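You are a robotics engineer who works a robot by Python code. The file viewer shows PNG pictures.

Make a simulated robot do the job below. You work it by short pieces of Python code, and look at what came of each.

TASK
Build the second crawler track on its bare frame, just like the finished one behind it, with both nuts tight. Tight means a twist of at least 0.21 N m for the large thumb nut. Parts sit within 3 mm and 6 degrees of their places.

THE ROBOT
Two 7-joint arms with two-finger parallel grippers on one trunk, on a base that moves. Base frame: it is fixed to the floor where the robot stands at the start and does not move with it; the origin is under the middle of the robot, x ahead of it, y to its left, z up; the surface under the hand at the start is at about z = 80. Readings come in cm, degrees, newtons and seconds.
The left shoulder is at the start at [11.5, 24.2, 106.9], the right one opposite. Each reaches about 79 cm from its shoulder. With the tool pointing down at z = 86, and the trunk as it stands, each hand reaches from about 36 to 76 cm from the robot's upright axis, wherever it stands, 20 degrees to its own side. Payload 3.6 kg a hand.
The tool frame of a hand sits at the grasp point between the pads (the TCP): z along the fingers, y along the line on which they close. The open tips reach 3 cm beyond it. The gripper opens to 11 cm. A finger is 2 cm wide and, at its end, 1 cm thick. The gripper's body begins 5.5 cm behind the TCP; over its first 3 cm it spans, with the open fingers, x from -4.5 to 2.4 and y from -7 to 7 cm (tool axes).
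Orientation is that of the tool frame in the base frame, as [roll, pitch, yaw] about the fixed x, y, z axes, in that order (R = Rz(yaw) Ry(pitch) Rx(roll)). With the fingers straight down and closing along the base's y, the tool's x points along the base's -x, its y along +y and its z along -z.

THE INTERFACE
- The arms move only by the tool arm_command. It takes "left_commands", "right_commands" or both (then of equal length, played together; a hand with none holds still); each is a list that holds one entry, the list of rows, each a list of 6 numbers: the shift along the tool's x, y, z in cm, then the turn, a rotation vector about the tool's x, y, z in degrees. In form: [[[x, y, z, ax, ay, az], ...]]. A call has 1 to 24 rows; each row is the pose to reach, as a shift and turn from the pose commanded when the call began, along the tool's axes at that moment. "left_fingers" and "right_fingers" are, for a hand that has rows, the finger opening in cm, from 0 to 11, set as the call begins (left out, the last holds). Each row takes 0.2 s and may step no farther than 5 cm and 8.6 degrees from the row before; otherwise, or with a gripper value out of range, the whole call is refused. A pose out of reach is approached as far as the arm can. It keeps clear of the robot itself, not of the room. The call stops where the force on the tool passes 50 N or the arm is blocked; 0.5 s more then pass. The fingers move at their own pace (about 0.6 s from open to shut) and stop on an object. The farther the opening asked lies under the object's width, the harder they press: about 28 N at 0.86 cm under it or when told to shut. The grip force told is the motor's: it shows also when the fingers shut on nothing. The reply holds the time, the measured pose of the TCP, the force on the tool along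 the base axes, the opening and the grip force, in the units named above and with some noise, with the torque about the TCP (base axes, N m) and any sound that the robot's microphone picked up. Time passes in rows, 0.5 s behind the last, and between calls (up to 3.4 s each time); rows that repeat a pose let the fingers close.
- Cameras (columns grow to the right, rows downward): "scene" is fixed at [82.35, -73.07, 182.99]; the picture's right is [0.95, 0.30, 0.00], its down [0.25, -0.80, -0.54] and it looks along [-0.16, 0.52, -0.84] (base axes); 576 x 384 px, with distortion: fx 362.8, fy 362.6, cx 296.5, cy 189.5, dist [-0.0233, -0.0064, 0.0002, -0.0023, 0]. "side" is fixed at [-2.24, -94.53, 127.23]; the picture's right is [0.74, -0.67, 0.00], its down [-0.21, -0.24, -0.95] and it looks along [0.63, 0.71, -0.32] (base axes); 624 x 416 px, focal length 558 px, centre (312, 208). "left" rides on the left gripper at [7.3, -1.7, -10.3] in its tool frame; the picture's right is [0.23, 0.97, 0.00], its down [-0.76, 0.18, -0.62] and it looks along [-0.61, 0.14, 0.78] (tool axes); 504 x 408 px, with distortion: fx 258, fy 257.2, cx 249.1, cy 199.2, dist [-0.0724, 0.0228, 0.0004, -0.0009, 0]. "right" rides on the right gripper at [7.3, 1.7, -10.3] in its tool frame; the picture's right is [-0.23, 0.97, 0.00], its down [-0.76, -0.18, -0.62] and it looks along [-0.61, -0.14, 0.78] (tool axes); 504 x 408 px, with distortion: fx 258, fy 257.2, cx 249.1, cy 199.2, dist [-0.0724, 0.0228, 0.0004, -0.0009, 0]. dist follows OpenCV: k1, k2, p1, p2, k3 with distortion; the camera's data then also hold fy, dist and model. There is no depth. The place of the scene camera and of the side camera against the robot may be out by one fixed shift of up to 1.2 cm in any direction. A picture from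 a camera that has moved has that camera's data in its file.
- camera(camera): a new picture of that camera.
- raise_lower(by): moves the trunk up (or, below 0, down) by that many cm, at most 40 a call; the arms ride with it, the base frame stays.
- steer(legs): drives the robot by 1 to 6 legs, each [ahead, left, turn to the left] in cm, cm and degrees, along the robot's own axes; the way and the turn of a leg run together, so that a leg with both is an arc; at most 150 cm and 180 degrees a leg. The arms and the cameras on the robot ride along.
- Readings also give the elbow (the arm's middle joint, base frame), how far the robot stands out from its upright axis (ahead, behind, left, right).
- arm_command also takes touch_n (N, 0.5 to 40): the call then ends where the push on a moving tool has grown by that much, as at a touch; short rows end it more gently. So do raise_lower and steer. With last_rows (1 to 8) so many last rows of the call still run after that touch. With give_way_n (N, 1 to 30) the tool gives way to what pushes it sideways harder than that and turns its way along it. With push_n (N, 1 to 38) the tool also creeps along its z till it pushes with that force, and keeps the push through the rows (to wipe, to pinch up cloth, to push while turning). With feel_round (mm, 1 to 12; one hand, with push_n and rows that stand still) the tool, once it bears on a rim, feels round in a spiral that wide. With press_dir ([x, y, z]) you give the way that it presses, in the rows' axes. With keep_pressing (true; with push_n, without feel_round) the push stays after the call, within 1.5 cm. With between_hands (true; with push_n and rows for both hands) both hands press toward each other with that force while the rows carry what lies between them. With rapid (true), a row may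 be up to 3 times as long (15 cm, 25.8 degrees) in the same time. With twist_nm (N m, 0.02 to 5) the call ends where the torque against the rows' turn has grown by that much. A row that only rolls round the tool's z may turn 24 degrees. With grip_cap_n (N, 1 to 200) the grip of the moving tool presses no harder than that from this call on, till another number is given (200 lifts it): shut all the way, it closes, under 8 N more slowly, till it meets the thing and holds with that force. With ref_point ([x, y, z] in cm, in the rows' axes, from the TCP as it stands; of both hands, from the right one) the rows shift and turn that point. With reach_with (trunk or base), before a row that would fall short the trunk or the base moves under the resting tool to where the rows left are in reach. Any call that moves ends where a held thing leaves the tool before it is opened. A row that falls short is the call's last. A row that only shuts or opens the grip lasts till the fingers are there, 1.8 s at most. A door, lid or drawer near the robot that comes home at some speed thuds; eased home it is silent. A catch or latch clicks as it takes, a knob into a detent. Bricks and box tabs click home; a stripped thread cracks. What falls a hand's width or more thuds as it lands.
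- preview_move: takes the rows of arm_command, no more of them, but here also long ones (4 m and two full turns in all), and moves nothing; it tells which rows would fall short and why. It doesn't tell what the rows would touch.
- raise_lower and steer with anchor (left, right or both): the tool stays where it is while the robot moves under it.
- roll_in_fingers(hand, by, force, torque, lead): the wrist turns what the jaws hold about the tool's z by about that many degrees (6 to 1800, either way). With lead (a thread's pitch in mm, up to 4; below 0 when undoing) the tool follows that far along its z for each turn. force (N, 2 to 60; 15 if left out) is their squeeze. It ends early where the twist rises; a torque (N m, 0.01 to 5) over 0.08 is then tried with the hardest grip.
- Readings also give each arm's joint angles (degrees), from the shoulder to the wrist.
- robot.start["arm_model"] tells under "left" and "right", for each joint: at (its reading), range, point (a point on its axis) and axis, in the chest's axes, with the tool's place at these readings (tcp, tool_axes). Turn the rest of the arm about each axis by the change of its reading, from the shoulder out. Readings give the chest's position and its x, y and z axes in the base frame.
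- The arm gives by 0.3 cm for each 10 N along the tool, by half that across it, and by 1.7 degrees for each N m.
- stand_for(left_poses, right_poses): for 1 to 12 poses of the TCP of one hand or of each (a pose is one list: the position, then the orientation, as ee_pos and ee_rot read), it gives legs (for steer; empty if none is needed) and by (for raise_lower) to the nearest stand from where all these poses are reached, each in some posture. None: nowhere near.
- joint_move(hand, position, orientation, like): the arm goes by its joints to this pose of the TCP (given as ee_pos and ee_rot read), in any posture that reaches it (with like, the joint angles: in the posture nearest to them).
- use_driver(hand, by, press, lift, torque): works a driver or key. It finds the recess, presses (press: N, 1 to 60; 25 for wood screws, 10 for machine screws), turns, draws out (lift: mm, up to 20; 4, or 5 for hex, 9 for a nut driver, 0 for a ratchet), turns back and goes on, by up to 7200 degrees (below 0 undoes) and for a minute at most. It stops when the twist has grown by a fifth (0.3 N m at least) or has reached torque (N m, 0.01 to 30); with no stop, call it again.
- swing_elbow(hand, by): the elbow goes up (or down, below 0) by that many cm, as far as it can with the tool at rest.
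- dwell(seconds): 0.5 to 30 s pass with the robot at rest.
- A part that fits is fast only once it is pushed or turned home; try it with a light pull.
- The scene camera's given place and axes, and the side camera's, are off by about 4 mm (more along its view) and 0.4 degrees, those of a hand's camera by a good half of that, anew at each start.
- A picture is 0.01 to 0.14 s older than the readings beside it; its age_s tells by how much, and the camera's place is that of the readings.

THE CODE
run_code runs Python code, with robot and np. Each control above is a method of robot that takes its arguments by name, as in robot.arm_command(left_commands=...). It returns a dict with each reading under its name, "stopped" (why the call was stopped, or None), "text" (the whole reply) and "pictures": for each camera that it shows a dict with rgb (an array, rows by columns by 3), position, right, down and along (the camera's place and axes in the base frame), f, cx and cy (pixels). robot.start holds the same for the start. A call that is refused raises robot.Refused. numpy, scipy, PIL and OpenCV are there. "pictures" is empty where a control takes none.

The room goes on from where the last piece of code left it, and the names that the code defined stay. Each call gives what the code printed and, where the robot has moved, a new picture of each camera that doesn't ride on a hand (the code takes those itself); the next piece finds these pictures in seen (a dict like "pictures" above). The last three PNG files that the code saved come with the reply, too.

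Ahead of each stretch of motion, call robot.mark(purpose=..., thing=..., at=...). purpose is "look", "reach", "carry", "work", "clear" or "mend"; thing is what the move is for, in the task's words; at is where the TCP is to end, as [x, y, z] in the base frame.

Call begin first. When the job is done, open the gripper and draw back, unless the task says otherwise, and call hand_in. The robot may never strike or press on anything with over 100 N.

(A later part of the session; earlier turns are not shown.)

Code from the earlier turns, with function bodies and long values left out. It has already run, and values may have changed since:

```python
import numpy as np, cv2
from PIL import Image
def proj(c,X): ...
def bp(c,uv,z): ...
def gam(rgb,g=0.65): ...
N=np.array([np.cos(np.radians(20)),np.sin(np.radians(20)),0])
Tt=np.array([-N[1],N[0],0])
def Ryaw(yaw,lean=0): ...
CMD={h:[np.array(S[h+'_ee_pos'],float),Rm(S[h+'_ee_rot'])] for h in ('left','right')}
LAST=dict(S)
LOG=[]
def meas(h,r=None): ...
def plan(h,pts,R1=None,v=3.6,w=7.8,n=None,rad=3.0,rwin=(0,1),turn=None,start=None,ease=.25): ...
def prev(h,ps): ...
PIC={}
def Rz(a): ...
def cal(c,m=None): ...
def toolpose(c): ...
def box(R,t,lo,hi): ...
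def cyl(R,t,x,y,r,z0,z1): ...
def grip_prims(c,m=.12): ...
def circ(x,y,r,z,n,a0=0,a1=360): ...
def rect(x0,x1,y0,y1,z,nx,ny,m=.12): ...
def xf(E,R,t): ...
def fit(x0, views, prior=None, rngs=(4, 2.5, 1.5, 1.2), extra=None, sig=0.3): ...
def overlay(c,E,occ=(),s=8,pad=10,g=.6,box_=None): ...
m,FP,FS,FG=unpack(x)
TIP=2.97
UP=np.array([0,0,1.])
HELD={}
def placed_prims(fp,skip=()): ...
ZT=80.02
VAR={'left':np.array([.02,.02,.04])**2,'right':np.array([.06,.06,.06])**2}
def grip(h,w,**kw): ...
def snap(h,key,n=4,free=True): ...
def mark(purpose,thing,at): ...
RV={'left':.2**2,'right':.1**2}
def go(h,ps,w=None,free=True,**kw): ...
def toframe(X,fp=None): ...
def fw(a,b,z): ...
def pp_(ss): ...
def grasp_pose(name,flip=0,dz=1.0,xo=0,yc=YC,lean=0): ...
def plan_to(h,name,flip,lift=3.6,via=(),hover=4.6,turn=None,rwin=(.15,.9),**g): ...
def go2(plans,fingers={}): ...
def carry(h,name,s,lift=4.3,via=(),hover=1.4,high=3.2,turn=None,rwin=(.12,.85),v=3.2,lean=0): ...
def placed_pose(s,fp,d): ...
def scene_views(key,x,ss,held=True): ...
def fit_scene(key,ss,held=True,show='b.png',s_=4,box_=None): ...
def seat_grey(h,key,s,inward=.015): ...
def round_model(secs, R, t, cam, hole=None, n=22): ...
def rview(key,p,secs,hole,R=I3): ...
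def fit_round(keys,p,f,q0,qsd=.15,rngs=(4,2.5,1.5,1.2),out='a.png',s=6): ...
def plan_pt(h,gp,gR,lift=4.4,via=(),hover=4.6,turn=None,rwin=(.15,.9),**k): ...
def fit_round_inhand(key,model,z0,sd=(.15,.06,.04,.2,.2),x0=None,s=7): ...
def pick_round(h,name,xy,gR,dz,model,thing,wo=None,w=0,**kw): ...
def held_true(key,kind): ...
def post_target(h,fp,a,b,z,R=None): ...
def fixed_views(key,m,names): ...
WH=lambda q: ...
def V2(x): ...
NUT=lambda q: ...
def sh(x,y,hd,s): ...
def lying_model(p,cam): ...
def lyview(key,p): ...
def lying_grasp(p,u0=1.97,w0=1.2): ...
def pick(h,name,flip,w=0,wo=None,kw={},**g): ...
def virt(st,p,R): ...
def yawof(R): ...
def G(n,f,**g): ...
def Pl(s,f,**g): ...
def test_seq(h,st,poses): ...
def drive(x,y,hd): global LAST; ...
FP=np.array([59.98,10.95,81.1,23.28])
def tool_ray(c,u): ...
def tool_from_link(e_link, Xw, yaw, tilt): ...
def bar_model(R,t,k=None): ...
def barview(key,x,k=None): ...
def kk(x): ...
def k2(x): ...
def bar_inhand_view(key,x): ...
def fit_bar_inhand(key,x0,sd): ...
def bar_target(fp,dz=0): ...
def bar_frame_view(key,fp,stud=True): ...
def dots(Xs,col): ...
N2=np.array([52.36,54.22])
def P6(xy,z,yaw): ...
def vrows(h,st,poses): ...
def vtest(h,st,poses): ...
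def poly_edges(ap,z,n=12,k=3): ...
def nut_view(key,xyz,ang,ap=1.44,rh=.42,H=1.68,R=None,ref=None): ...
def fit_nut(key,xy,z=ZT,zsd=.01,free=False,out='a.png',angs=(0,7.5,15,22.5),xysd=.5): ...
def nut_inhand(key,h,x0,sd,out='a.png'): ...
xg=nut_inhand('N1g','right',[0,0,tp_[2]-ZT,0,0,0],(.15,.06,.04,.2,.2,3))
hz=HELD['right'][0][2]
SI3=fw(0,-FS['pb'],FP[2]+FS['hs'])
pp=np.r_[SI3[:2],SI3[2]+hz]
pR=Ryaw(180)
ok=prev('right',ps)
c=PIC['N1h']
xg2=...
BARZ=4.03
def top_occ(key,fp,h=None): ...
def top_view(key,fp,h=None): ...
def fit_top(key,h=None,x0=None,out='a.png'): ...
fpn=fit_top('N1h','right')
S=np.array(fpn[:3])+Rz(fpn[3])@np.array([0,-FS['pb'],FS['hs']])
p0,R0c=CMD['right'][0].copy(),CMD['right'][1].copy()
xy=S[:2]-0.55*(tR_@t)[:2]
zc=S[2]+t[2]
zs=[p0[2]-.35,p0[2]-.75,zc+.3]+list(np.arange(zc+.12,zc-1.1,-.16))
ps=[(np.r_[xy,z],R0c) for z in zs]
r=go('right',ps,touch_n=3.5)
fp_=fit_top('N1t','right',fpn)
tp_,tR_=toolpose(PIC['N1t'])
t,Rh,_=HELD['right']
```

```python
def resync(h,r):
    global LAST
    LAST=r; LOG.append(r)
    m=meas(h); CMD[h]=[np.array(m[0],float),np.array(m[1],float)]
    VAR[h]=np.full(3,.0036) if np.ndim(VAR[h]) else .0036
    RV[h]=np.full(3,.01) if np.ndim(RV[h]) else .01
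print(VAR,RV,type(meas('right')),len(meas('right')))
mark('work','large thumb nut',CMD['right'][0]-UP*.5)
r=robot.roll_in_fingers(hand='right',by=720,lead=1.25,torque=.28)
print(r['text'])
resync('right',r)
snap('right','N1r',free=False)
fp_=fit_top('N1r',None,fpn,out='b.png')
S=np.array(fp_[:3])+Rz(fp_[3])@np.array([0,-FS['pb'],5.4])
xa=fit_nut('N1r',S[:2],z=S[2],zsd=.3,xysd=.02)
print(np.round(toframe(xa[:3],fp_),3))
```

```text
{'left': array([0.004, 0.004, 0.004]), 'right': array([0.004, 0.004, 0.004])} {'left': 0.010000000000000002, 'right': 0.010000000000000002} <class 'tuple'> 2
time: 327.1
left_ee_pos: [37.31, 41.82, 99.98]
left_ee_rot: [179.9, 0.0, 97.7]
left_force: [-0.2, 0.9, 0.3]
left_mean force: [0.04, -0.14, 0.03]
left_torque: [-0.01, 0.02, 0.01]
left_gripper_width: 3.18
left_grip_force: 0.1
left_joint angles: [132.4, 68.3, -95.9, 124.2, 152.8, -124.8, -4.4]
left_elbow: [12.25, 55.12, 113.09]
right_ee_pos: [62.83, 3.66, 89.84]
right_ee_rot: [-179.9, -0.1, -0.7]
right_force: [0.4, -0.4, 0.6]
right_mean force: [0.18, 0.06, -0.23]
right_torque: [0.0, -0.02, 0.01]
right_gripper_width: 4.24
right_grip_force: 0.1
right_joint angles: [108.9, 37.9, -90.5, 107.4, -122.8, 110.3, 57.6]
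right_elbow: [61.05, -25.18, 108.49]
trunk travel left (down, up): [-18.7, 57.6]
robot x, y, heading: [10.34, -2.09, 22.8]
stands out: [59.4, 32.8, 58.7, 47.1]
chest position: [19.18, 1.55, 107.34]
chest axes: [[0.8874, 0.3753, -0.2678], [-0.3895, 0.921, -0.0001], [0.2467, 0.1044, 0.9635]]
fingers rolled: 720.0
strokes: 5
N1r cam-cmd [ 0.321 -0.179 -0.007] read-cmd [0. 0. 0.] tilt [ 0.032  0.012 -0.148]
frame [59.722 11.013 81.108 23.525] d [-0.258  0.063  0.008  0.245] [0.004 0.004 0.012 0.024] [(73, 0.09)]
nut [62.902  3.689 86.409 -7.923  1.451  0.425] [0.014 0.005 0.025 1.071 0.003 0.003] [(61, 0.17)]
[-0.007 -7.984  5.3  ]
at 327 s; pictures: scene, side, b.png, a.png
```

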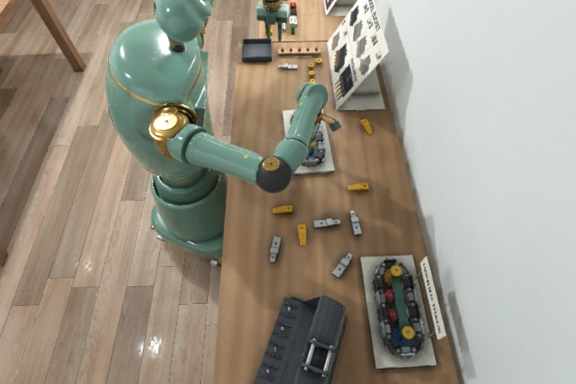

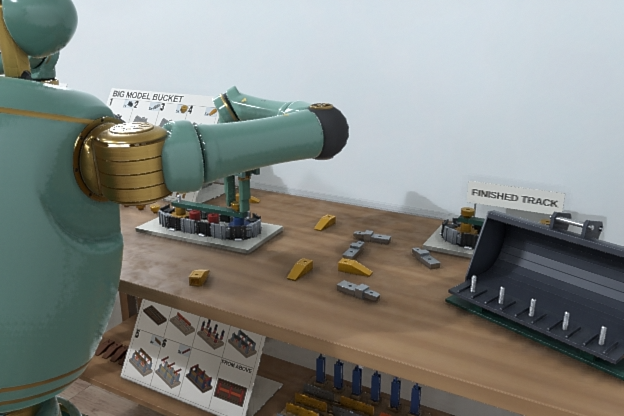

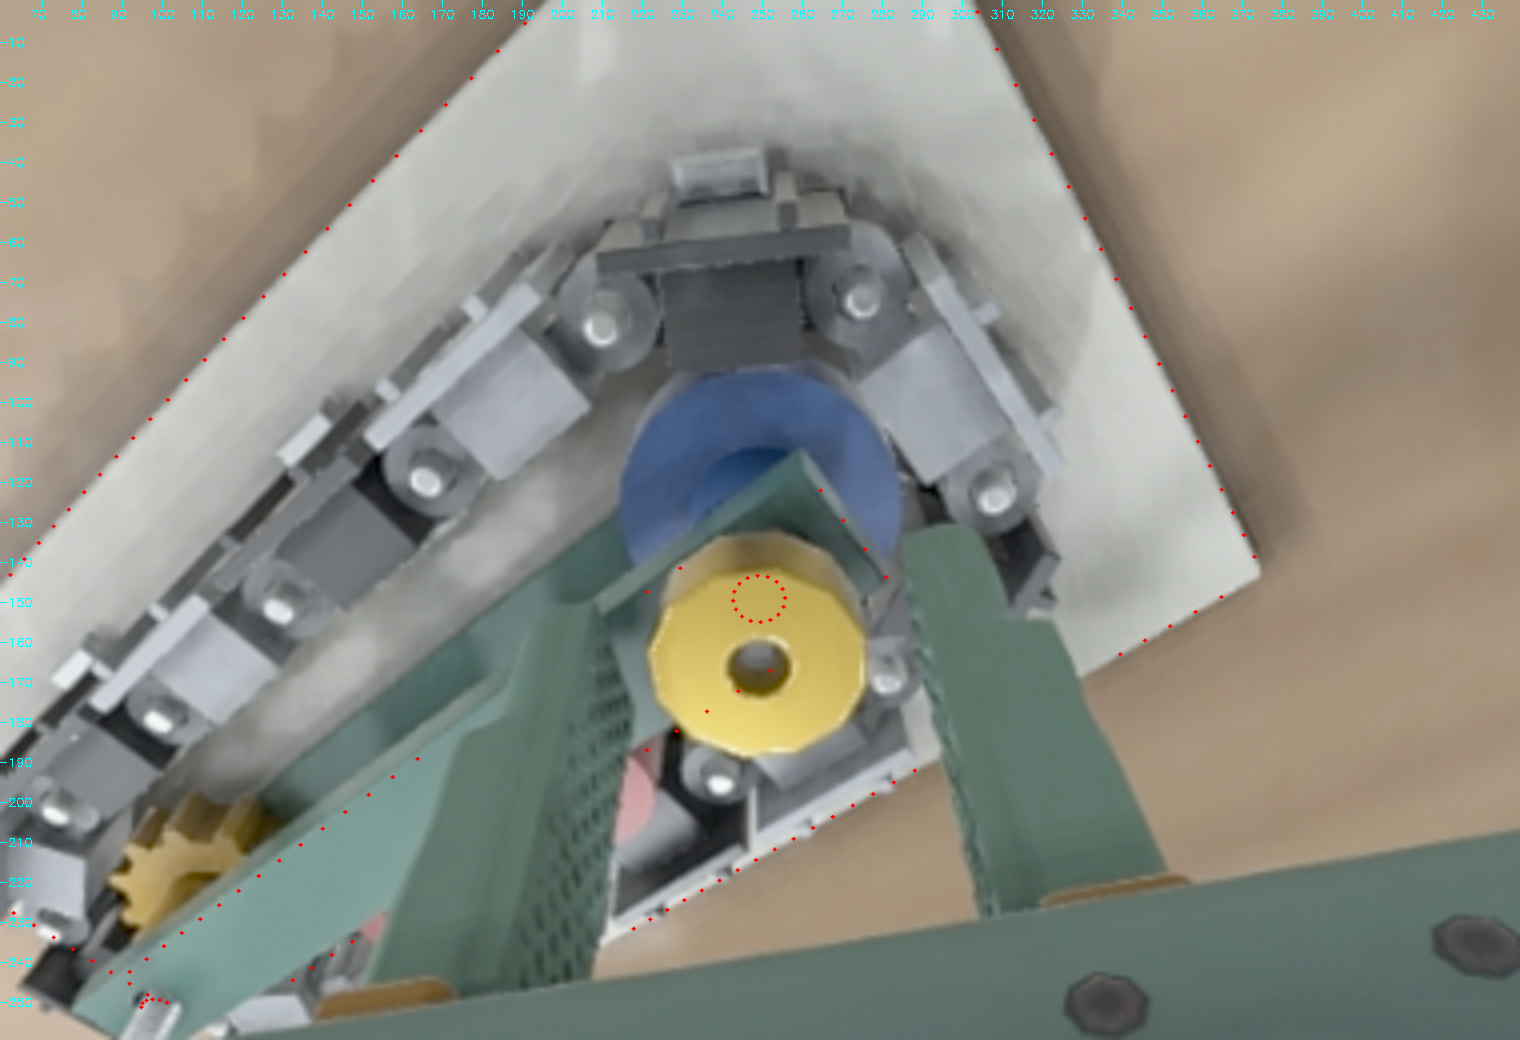

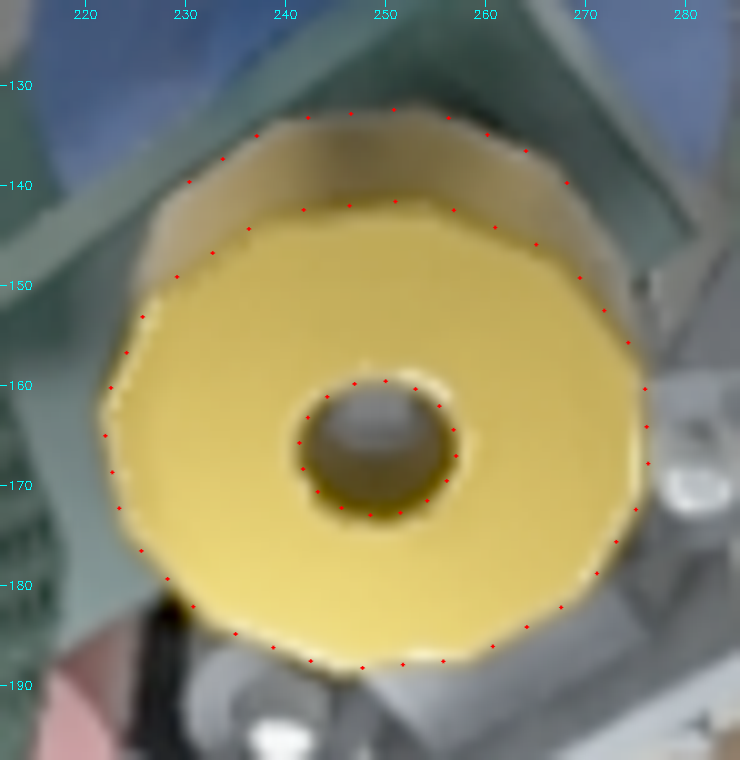

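```python
r=robot.roll_in_fingers(hand='right',by=1080,lead=1.4,torque=.28)
print(r['text'])
resync('right',r)
snap('right','N1q',free=False)
fp_=fit_top('N1q',None,fpn,out='b.png')
S=np.array(fp_[:3])+Rz(fp_[3])@np.array([0,-FS['pb'],5.1])
xa=fit_nut('N1q',S[:2],z=S[2],zsd=.3,xysd=.02)
print(np.round(toframe(xa[:3],fp_),3))
```

```text
time: 379.3
left_ee_pos: [37.3, 41.82, 99.99]
left_ee_rot: [179.9, 0.0, 97.7]
left_force: [0.4, 0.0, -0.4]
left_mean force: [-0.16, 0.04, 0.03]
left_torque: [0.02, -0.03, -0.03]
left_gripper_width: 3.18
left_grip_force: 0.1
left_joint angles: [132.4, 68.3, -95.9, 124.2, 152.8, -124.8, -4.4]
left_elbow: [12.25, 55.12, 113.09]
right_ee_pos: [63.03, 3.71, 89.76]
right_ee_rot: [179.9, -0.1, 23.3]
right_force: [0.1, -0.3, 0.2]
right_mean force: [-0.08, 0.29, -0.27]
right_torque: [0.01, 0.02, -0.01]
right_gripper_width: 4.28
right_grip_force: 0.0
right_joint angles: [111.6, 37.7, -94.1, 107.2, -119.8, 107.0, 34.9]
right_elbow: [61.12, -25.44, 109.17]
trunk travel left (down, up): [-18.7, 57.7]
robot x, y, heading: [10.34, -2.09, 22.8]
stands out: [61.0, 32.8, 58.7, 47.2]
chest position: [19.18, 1.55, 107.34]
chest axes: [[0.8874, 0.3753, -0.2678], [-0.3895, 0.921, -0.0001], [0.2467, 0.1044, 0.9635]]
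fingers rolled: 746.0
strokes: 7
stopped: the twist at the wrist rose to the torque asked for
N1q cam-cmd [ 0.223 -0.155 -0.152] read-cmd [0. 0. 0.] tilt [ 0.195 -0.168 -0.165]
frame [59.769 11.015 81.078 23.46 ] d [-0.211  0.065 -0.022  0.18 ] [0.004 0.006 0.016 0.035] [(59, 0.08)]
nut [62.933  3.693 86.109  3.622  1.45   0.424] [0.015 0.005 0.026 1.2   0.003 0.003] [(61, 0.26)]
[-0.012 -7.977  5.031]
at 379 s; pictures: scene, side, b.png, a.png
```

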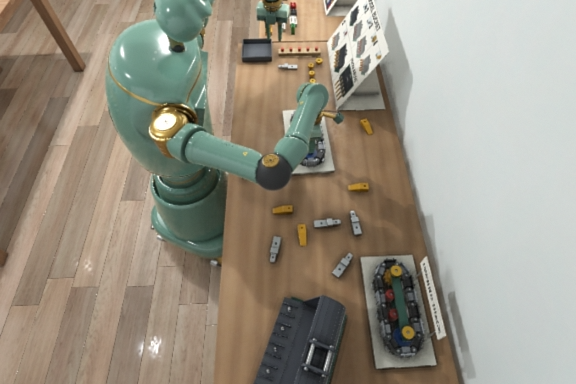

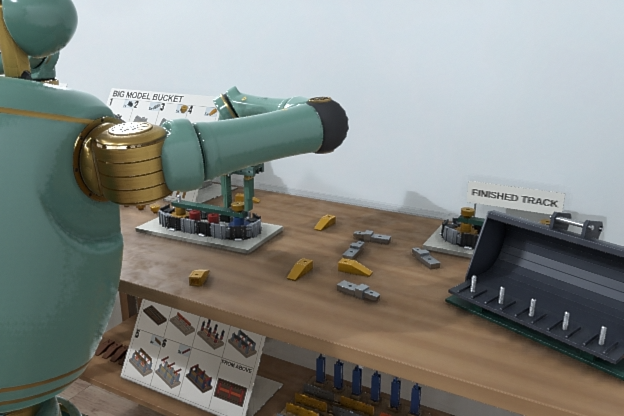

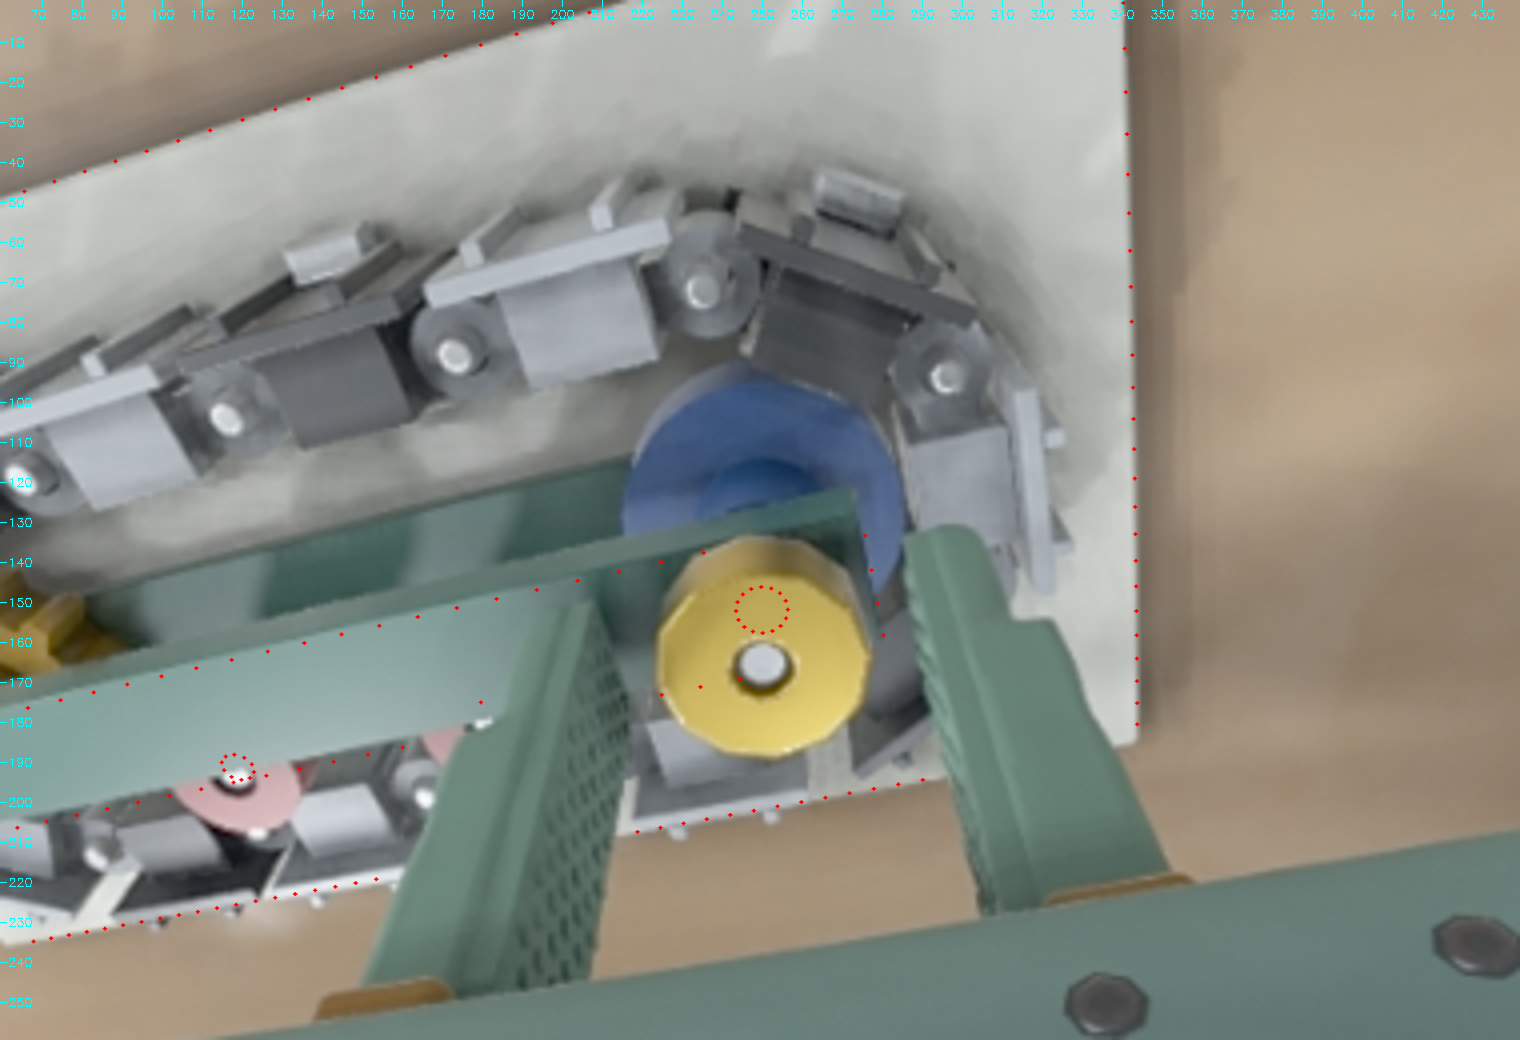

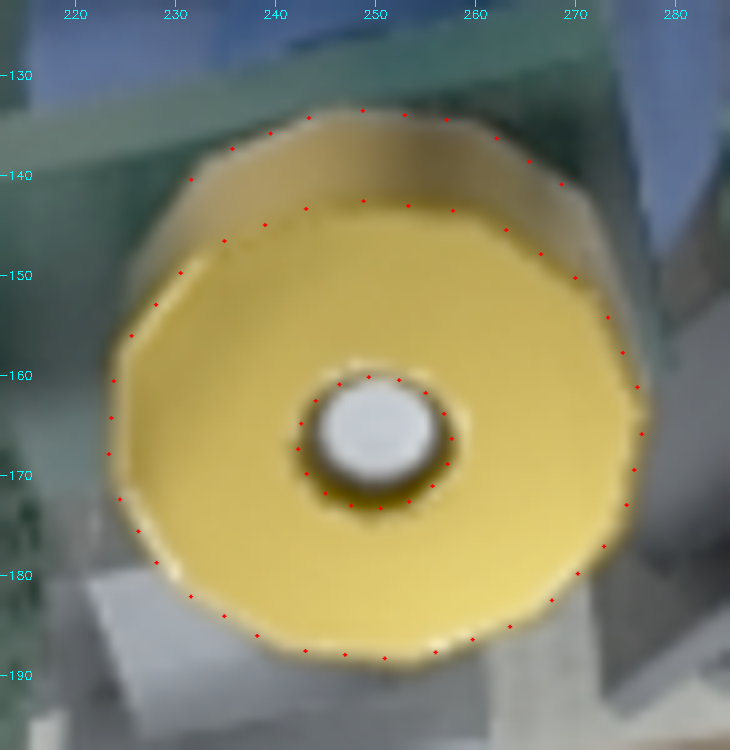

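```python
snap('left','L2')
c=PIC['L2']
im=cv2.resize(gam(c['rgb'],.8).astype(np.uint8),None,fx=3,fy=3,interpolation=cv2.INTER_CUBIC)
cc=cal(c)
u=np.array(proj(cc,np.r_[N2,81.68])).ravel(); print(u)
cv2.circle(im,(int(u[0]*3),int(u[1]*3)),4,(255,0,0),-1)
Image.fromarray(im).save('a.png')
c=seen['scene']
Image.fromarray(cv2.resize(gam(c['rgb'][10:130,230:400],.8).astype(np.uint8),None,fx=7,fy=7,interpolation=cv2.INTER_CUBIC)).save('b.png')
```

```text
L2 cam-cmd [-0.003 -0.058  0.005] read-cmd [-0.027  0.068 -0.015] tilt [0.01  0.033 0.075]
[441.678  19.609]
at 379 s; pictures: a.png, b.png
```

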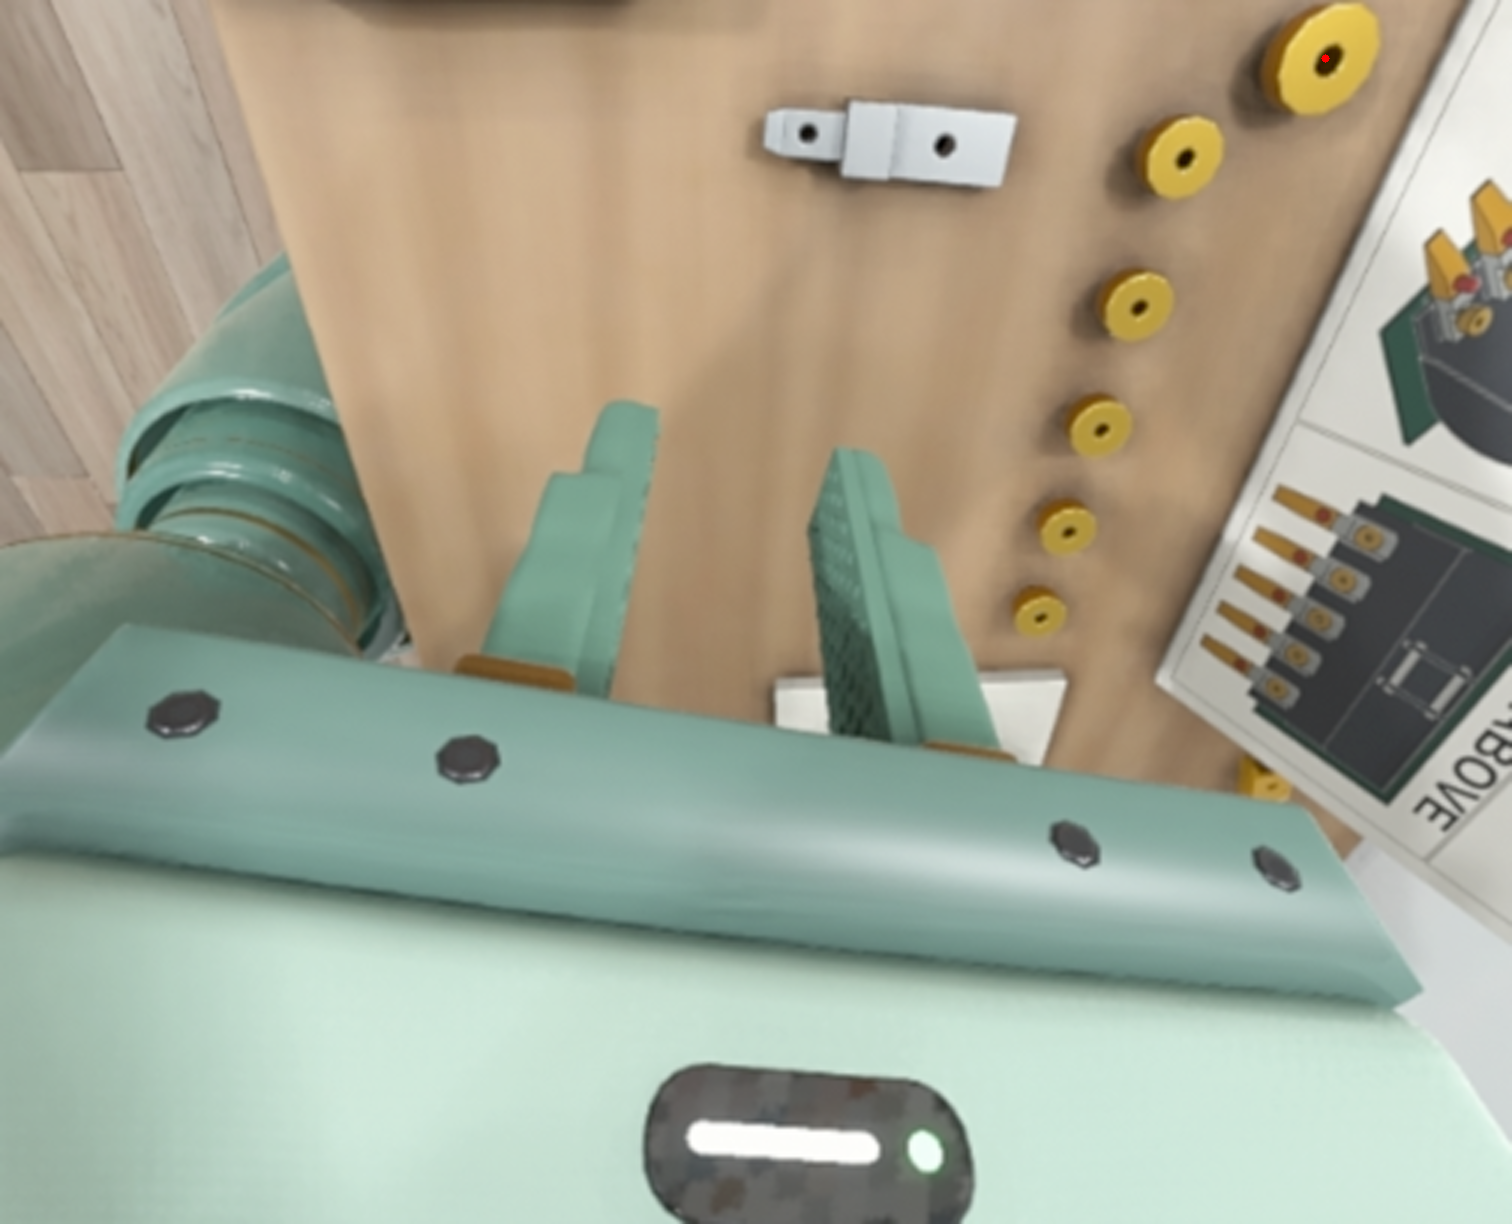

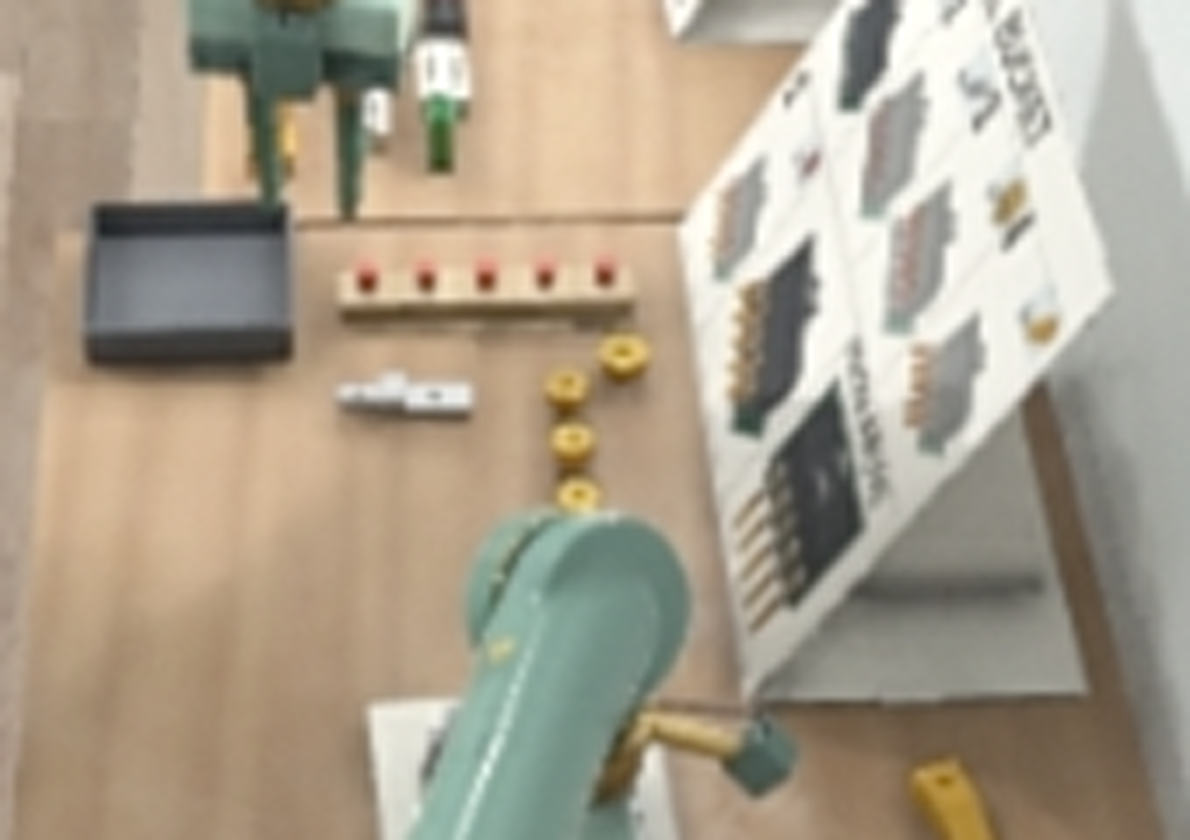

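```python
def nt(X): return np.round([X[:2]@N[:2],X[:2]@Tt[:2],X[2]],2)
for u in [(490,0),(460,68),(430,132),(385.7,226.7)]:
    print('board foot',nt(bp(cc,u,80.2)))
print('small nut',bp(cc,(395,53),81.4),nt(bp(cc,(395,53),81.4)),'nut2',nt(np.r_[N2,81]))
cs_=seen['scene']
for nm,u,z in [('nut2',(623,352),81.68),('small',(567,384),81.4),('block near-right foot',(634,316),80),('block near-left foot',(340,322),80),('pin top',(605,264),84.5),('pin base',(605,280),82)]:
    X=bp(cs_,(230+u[0]/7-.5,10+u[1]/7-.5),z); print(nm,np.round(X,2),nt(X))
xa=fit_nut('L2',N2,free=True)
```

```text
board foot [72.62 34.64 80.2 ]
board foot [72.88 28.71 80.2 ]
board foot [72.81 21.14 80.2 ]
board foot [72.85  4.24 80.2 ]
small nut [50.237 50.233 81.4  ] [64.39 30.02 81.4 ] nut2 [67.75 33.04 81.  ]
nut2 [51.88 55.42 81.68] [67.71 34.33 81.68]
small [49.34 51.79 81.4 ] [64.08 31.79 81.4 ]
block near-right foot [51.09 61.2  80.  ] [68.94 40.03 80.  ]
block near-left foot [33.47 54.96 80.  ] [50.25 40.2  80.  ]
pin top [49.4  59.68 84.5 ] [66.83 39.18 84.5 ]
pin base [49.   61.49 82.  ] [67.08 41.02 82.  ]
nut [52.428 54.231 80.001 23.073  1.449  0.408] [0.009 0.006 0.01  1.58  0.005 0.007] [(59, 0.11)]
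at 379 s; pictures: a.png
```

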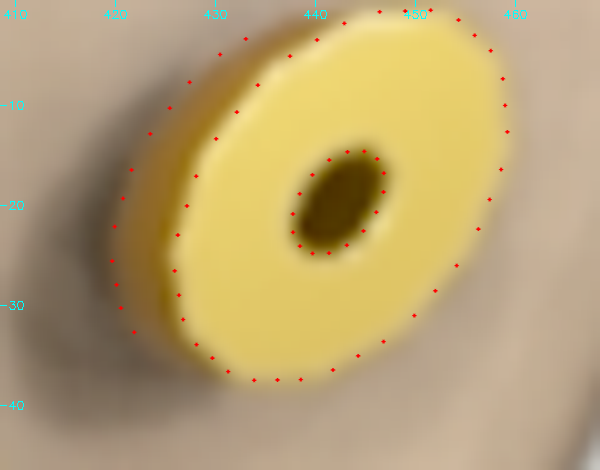

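```python
N2=xa[:2].copy(); ya=xa[3]+60
gp=np.r_[N2,ZT+TIP+.45]; gR=Ryaw(ya)
pl=plan('left',[np.r_[N2-np.array([2.2,1.2]),91.2],gp+UP*4.4],gR,n=14,rad=3,rwin=(0,.85))
p0=CMD['right'][0].copy()
pr=plan('right',[p0+UP*5.5,np.array([54,-16,99.])],Ryaw(23),n=14,rad=3)
o1,o2=prev('left',pl),prev('right',pr); print(len(pl),len(pr),o1,o2)
for a,b in zip(pl,pr): print(np.round(a[0],1),round(yawof(a[1])),np.round(b[0],1))
assert o1.startswith('every') and o2.startswith('every')
mark('reach','large thumb nut',gp)
r=go2({'left':pl,'right':pr},{'left':4.2})
snap('left','N2a')
xa=fit_nut('N2a',N2,free=True)
c=PIC['N2a']
Image.fromarray(cv2.resize(gam(c['rgb'],.8).astype(np.uint8),None,fx=2,fy=2,interpolation=cv2.INTER_CUBIC)).save('b.png')
```

```text
14 14 every row is in reach every row is in reach
[37.5 41.9 99.9] 97 [63.   3.7 90.1]
[38.2 42.5 99.4] 97 [63.   3.7 91.2]
[39.2 43.4 98.7] 96 [63.   3.7 93. ]
[40.7 44.7 97.7] 94 [62.5  2.6 95.1]
[42.2 46.  96.7] 92 [61.5  0.5 95.9]
[43.7 47.3 95.7] 91 [60.5 -1.8 96.3]
[45.2 48.6 94.7] 89 [59.5 -4.1 96.7]
[46.6 49.9 93.6] 87 [58.4 -6.3 97.2]
[48.1 51.2 92.6] 86 [57.4 -8.6 97.6]
[49.6 52.4 91.5] 84 [ 56.3 -10.9  98. ]
[50.9 53.4 90.1] 83 [ 55.3 -13.1  98.4]
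[51.8 53.9 88.8] 83 [ 54.6 -14.7  98.8]
[52.3 54.1 88.1] 83 [ 54.1 -15.7  98.9]
[52.4 54.2 87.8] 83 [ 54. -16.  99.]
left pos [52.39 54.34 87.91] rot [-179.6, 0.2, 82.9] err [-0.04  0.11  0.09] F [0.3, 0.7, 0.0] T [0.01, -0.01, -0.01] w 4.19 g 0.0 q [103.4, 49.7, -86.4, 76.6, 125.0, -112.2, -56.4]
right pos [ 53.96 -16.16  98.84] rot [179.9, -0.2, 23.3] err [-0.04 -0.16 -0.16] F [0.5, -0.1, 0.3] T [-0.02, -0.03, 0.02] w 4.28 g 0.0 q [129.8, 77.1, -88.7, 139.6, -112.5, 127.0, 19.4]
t 382.5 stopped None ["left joints allow a turn about the tool's z of: [140.0, -250.0]", "right joints allow a turn about the tool's z of: [150.0, -190.0]"]
N2a cam-cmd [ 0.036 -0.03  -0.002] read-cmd [-0.037  0.08   0.058] tilt [-0.121  0.196  0.161]
nut [52.325 54.132 80.001 -8.475  1.458  0.408] [0.005 0.007 0.01  1.316 0.005 0.006] [(62, 0.1)]
at 383 s; pictures: scene, side, a.png, b.png
```

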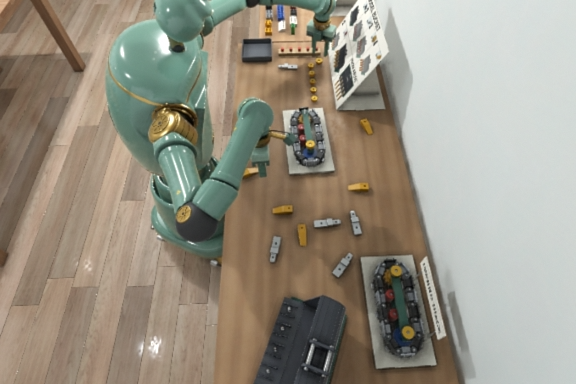

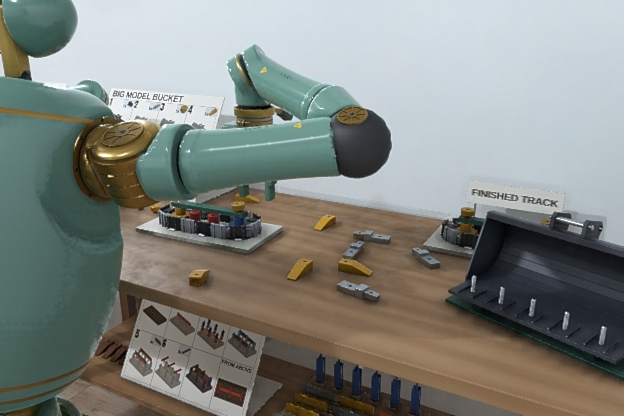

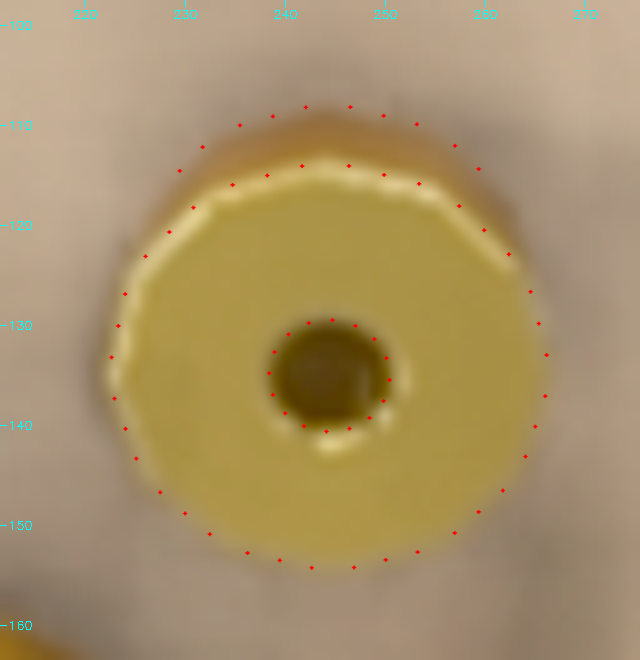

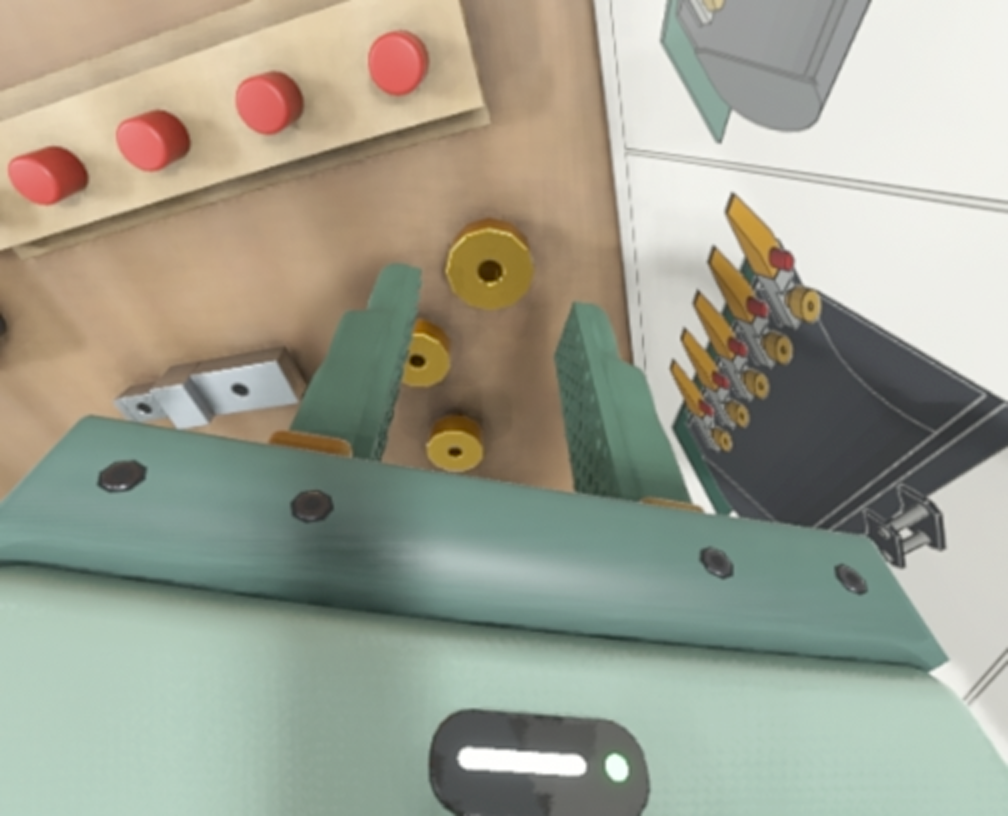

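```python
gp=np.r_[xa[:2],ZT+TIP+.48]; gR=Ryaw(xa[3]+90)
ps=plan('left',[gp+UP*2.4,gp],gR,n=6,rwin=(0,.6),rad=1.2)
print(prev('left',ps))
mark('reach','large thumb nut',gp)
r=go('left',ps)
assert r.get('stopped') is None
grip('left',0)
snap('left','N2g',free=False)
tp_,tR_=toolpose(PIC['N2g'])
xg=nut_inhand('N2g','left',[0,0,tp_[2]-ZT,0,0,0],(.15,.06,.04,.2,.2,3))
hz=xg[2]
SS3=fw(0,FS['pb'],FP[2]+FS['hs'])+np.array([-.1,.03,0]); print(SS3)
pp=np.r_[SS3[:2],SS3[2]+hz]; pR=Ryaw(140)
p0=CMD['left'][0].copy()
ps=plan('left',[p0+UP*6.5+np.array([-.5,-.3,0]),np.r_[p0[:2]*.5+pp[:2]*.5-np.array([1.5,0]),pp[2]+1.7],pp+UP*1.9,pp+UP*1.3],pR,v=3,w=8.4,rad=3,rwin=(.15,.9))
ok=prev('left',ps); print(len(ps),ok)
for p,R in ps[::2]: print(np.round(p,1), round(yawof(R)),nt(p))
```

```text
every row is in reach
left pos [52.21 54.06 83.53] rot [-179.9, -0.1, 81.9] err [-0.11 -0.07  0.08] F [0.5, 0.2, -1.3] T [0.0, 0.01, 0.0] w 4.19 g 0.0 q [97.7, 49.9, -85.5, 77.3, 118.9, -106.0, -60.1]
t 384.0 stopped None ["left joints allow a turn about the tool's z of: [120.0, -250.0]"]
left pos [52.21 54.06 83.49] rot [-179.9, -0.1, 81.9] err [-0.09 -0.06  0.02] F [-0.4, -0.7, -1.0] T [0.03, 0.0, 0.02] w 2.9 g 27.5 q [97.7, 49.8, -85.5, 77.2, 118.9, -106.0, -60.1]
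t 384.7 stopped None ["left joints allow a turn about the tool's z of: [120.0, -250.0]"]
N2g cam-cmd [-0.016 -0.045 -0.069] read-cmd [-0.088 -0.056  0.02 ] tilt [-0.046  0.039  0.388]
nut in hand [ 0.042 -0.003  3.395 -0.017 -0.256  0.477] [0.018 0.008 0.027 0.192 0.188 1.294] [(52, 0.22)]
[56.721 18.322 87.582]
19 every row is in reach
[52.3 54.1 83.8] 82 [67.63 32.96 83.78]
[52.1 54.  86.3] 82 [67.41 32.92 86.26]
[51.9 51.7 90.2] 84 [66.5  30.82 90.22]
[52.3 45.9 91.2] 95 [64.88 25.23 91.19]
[52.7 40.1 92.1] 106 [63.27 19.61 92.08]
[53.4 34.2 92.7] 117 [61.92 13.9  92.69]
[54.6 28.5 92.8] 128 [61.06  8.06 92.76]
[55.8 22.8 92.8] 139 [60.23  2.38 92.83]
[56.5 19.2 92.8] 140 [59.69 -1.31 92.8 ]
[56.7 18.3 92.3] 140 [59.57 -2.18 92.28]
at 385 s; pictures: scene, side, a.png
```

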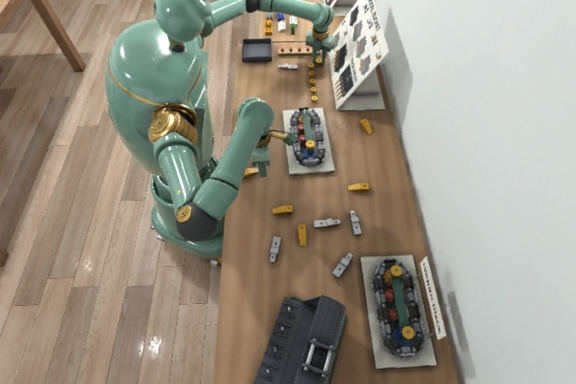

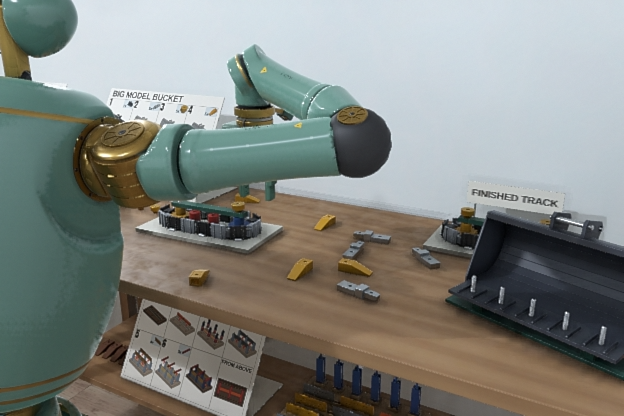

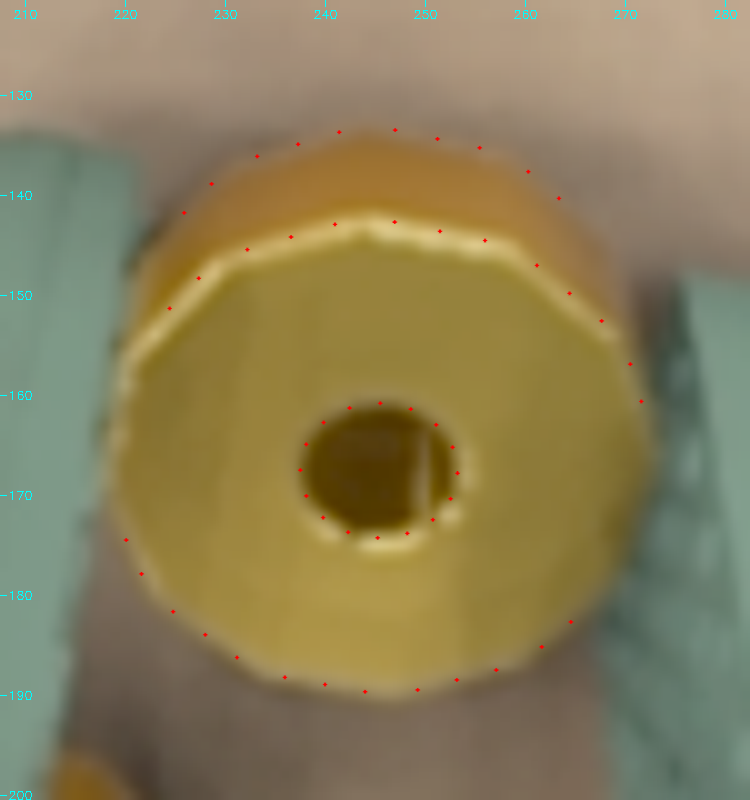

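```python
assert ok.startswith('every')
mark('carry','large thumb nut',pp)
r=go('left',ps)
snap('left','N2h')
if LAST['left_gripper_width']>2.4:
    xg2=nut_inhand('N2h','left',xg,(.1,.05,.04,.3,.3,3),out='b.png')
    fpn=fit_top('N2h','left')
    S=np.array(fpn[:3])+Rz(fpn[3])@np.array([0,FS['pb'],FS['hs']])
    tp_,tR_=toolpose(PIC['N2h']); t,Rh,_=HELD['left']
    print('stud',S,'nut',tp_+tR_@t,'tcp',tp_,CMD['left'][0], 'tilt',np.degrees(np.arcsin((tR_@Rh)[:2,2])))
```

```text
left pos [56.61 18.16 92.14] rot [179.7, 0.2, 140.0] err [-0.11 -0.16 -0.14] F [0.6, -0.6, -1.0] T [0.0, -0.02, 0.04] w 2.9 g 27.7 q [122.3, 12.3, -102.4, 92.7, 135.3, -96.8, 43.8]
t 388.9 stopped None ["left joints allow a turn about the tool's z of: [260.0, -160.0]"]
N2h cam-cmd [-0.013 -0.174 -0.008] read-cmd [-0.082 -0.081 -0.102] tilt [ 0.072 -0.241  0.06 ]
nut in hand [ 0.073  0.     3.355 -0.066 -0.428  0.881] [0.017 0.009 0.026 0.271 0.244 1.119] [(52, 0.2)]
frame [59.862 11.077 81.113 23.245] d [-0.118  0.127  0.013 -0.035] [0.004 0.005 0.012 0.029] [(79, 0.04)]
stud [56.707 18.42  87.595] nut [56.642 18.29  88.887] tcp [56.692 18.241 92.242] [56.692 18.241 92.242] tilt [-0.475  0.194]
at 389 s; pictures: scene, side, b.png, a.png
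```

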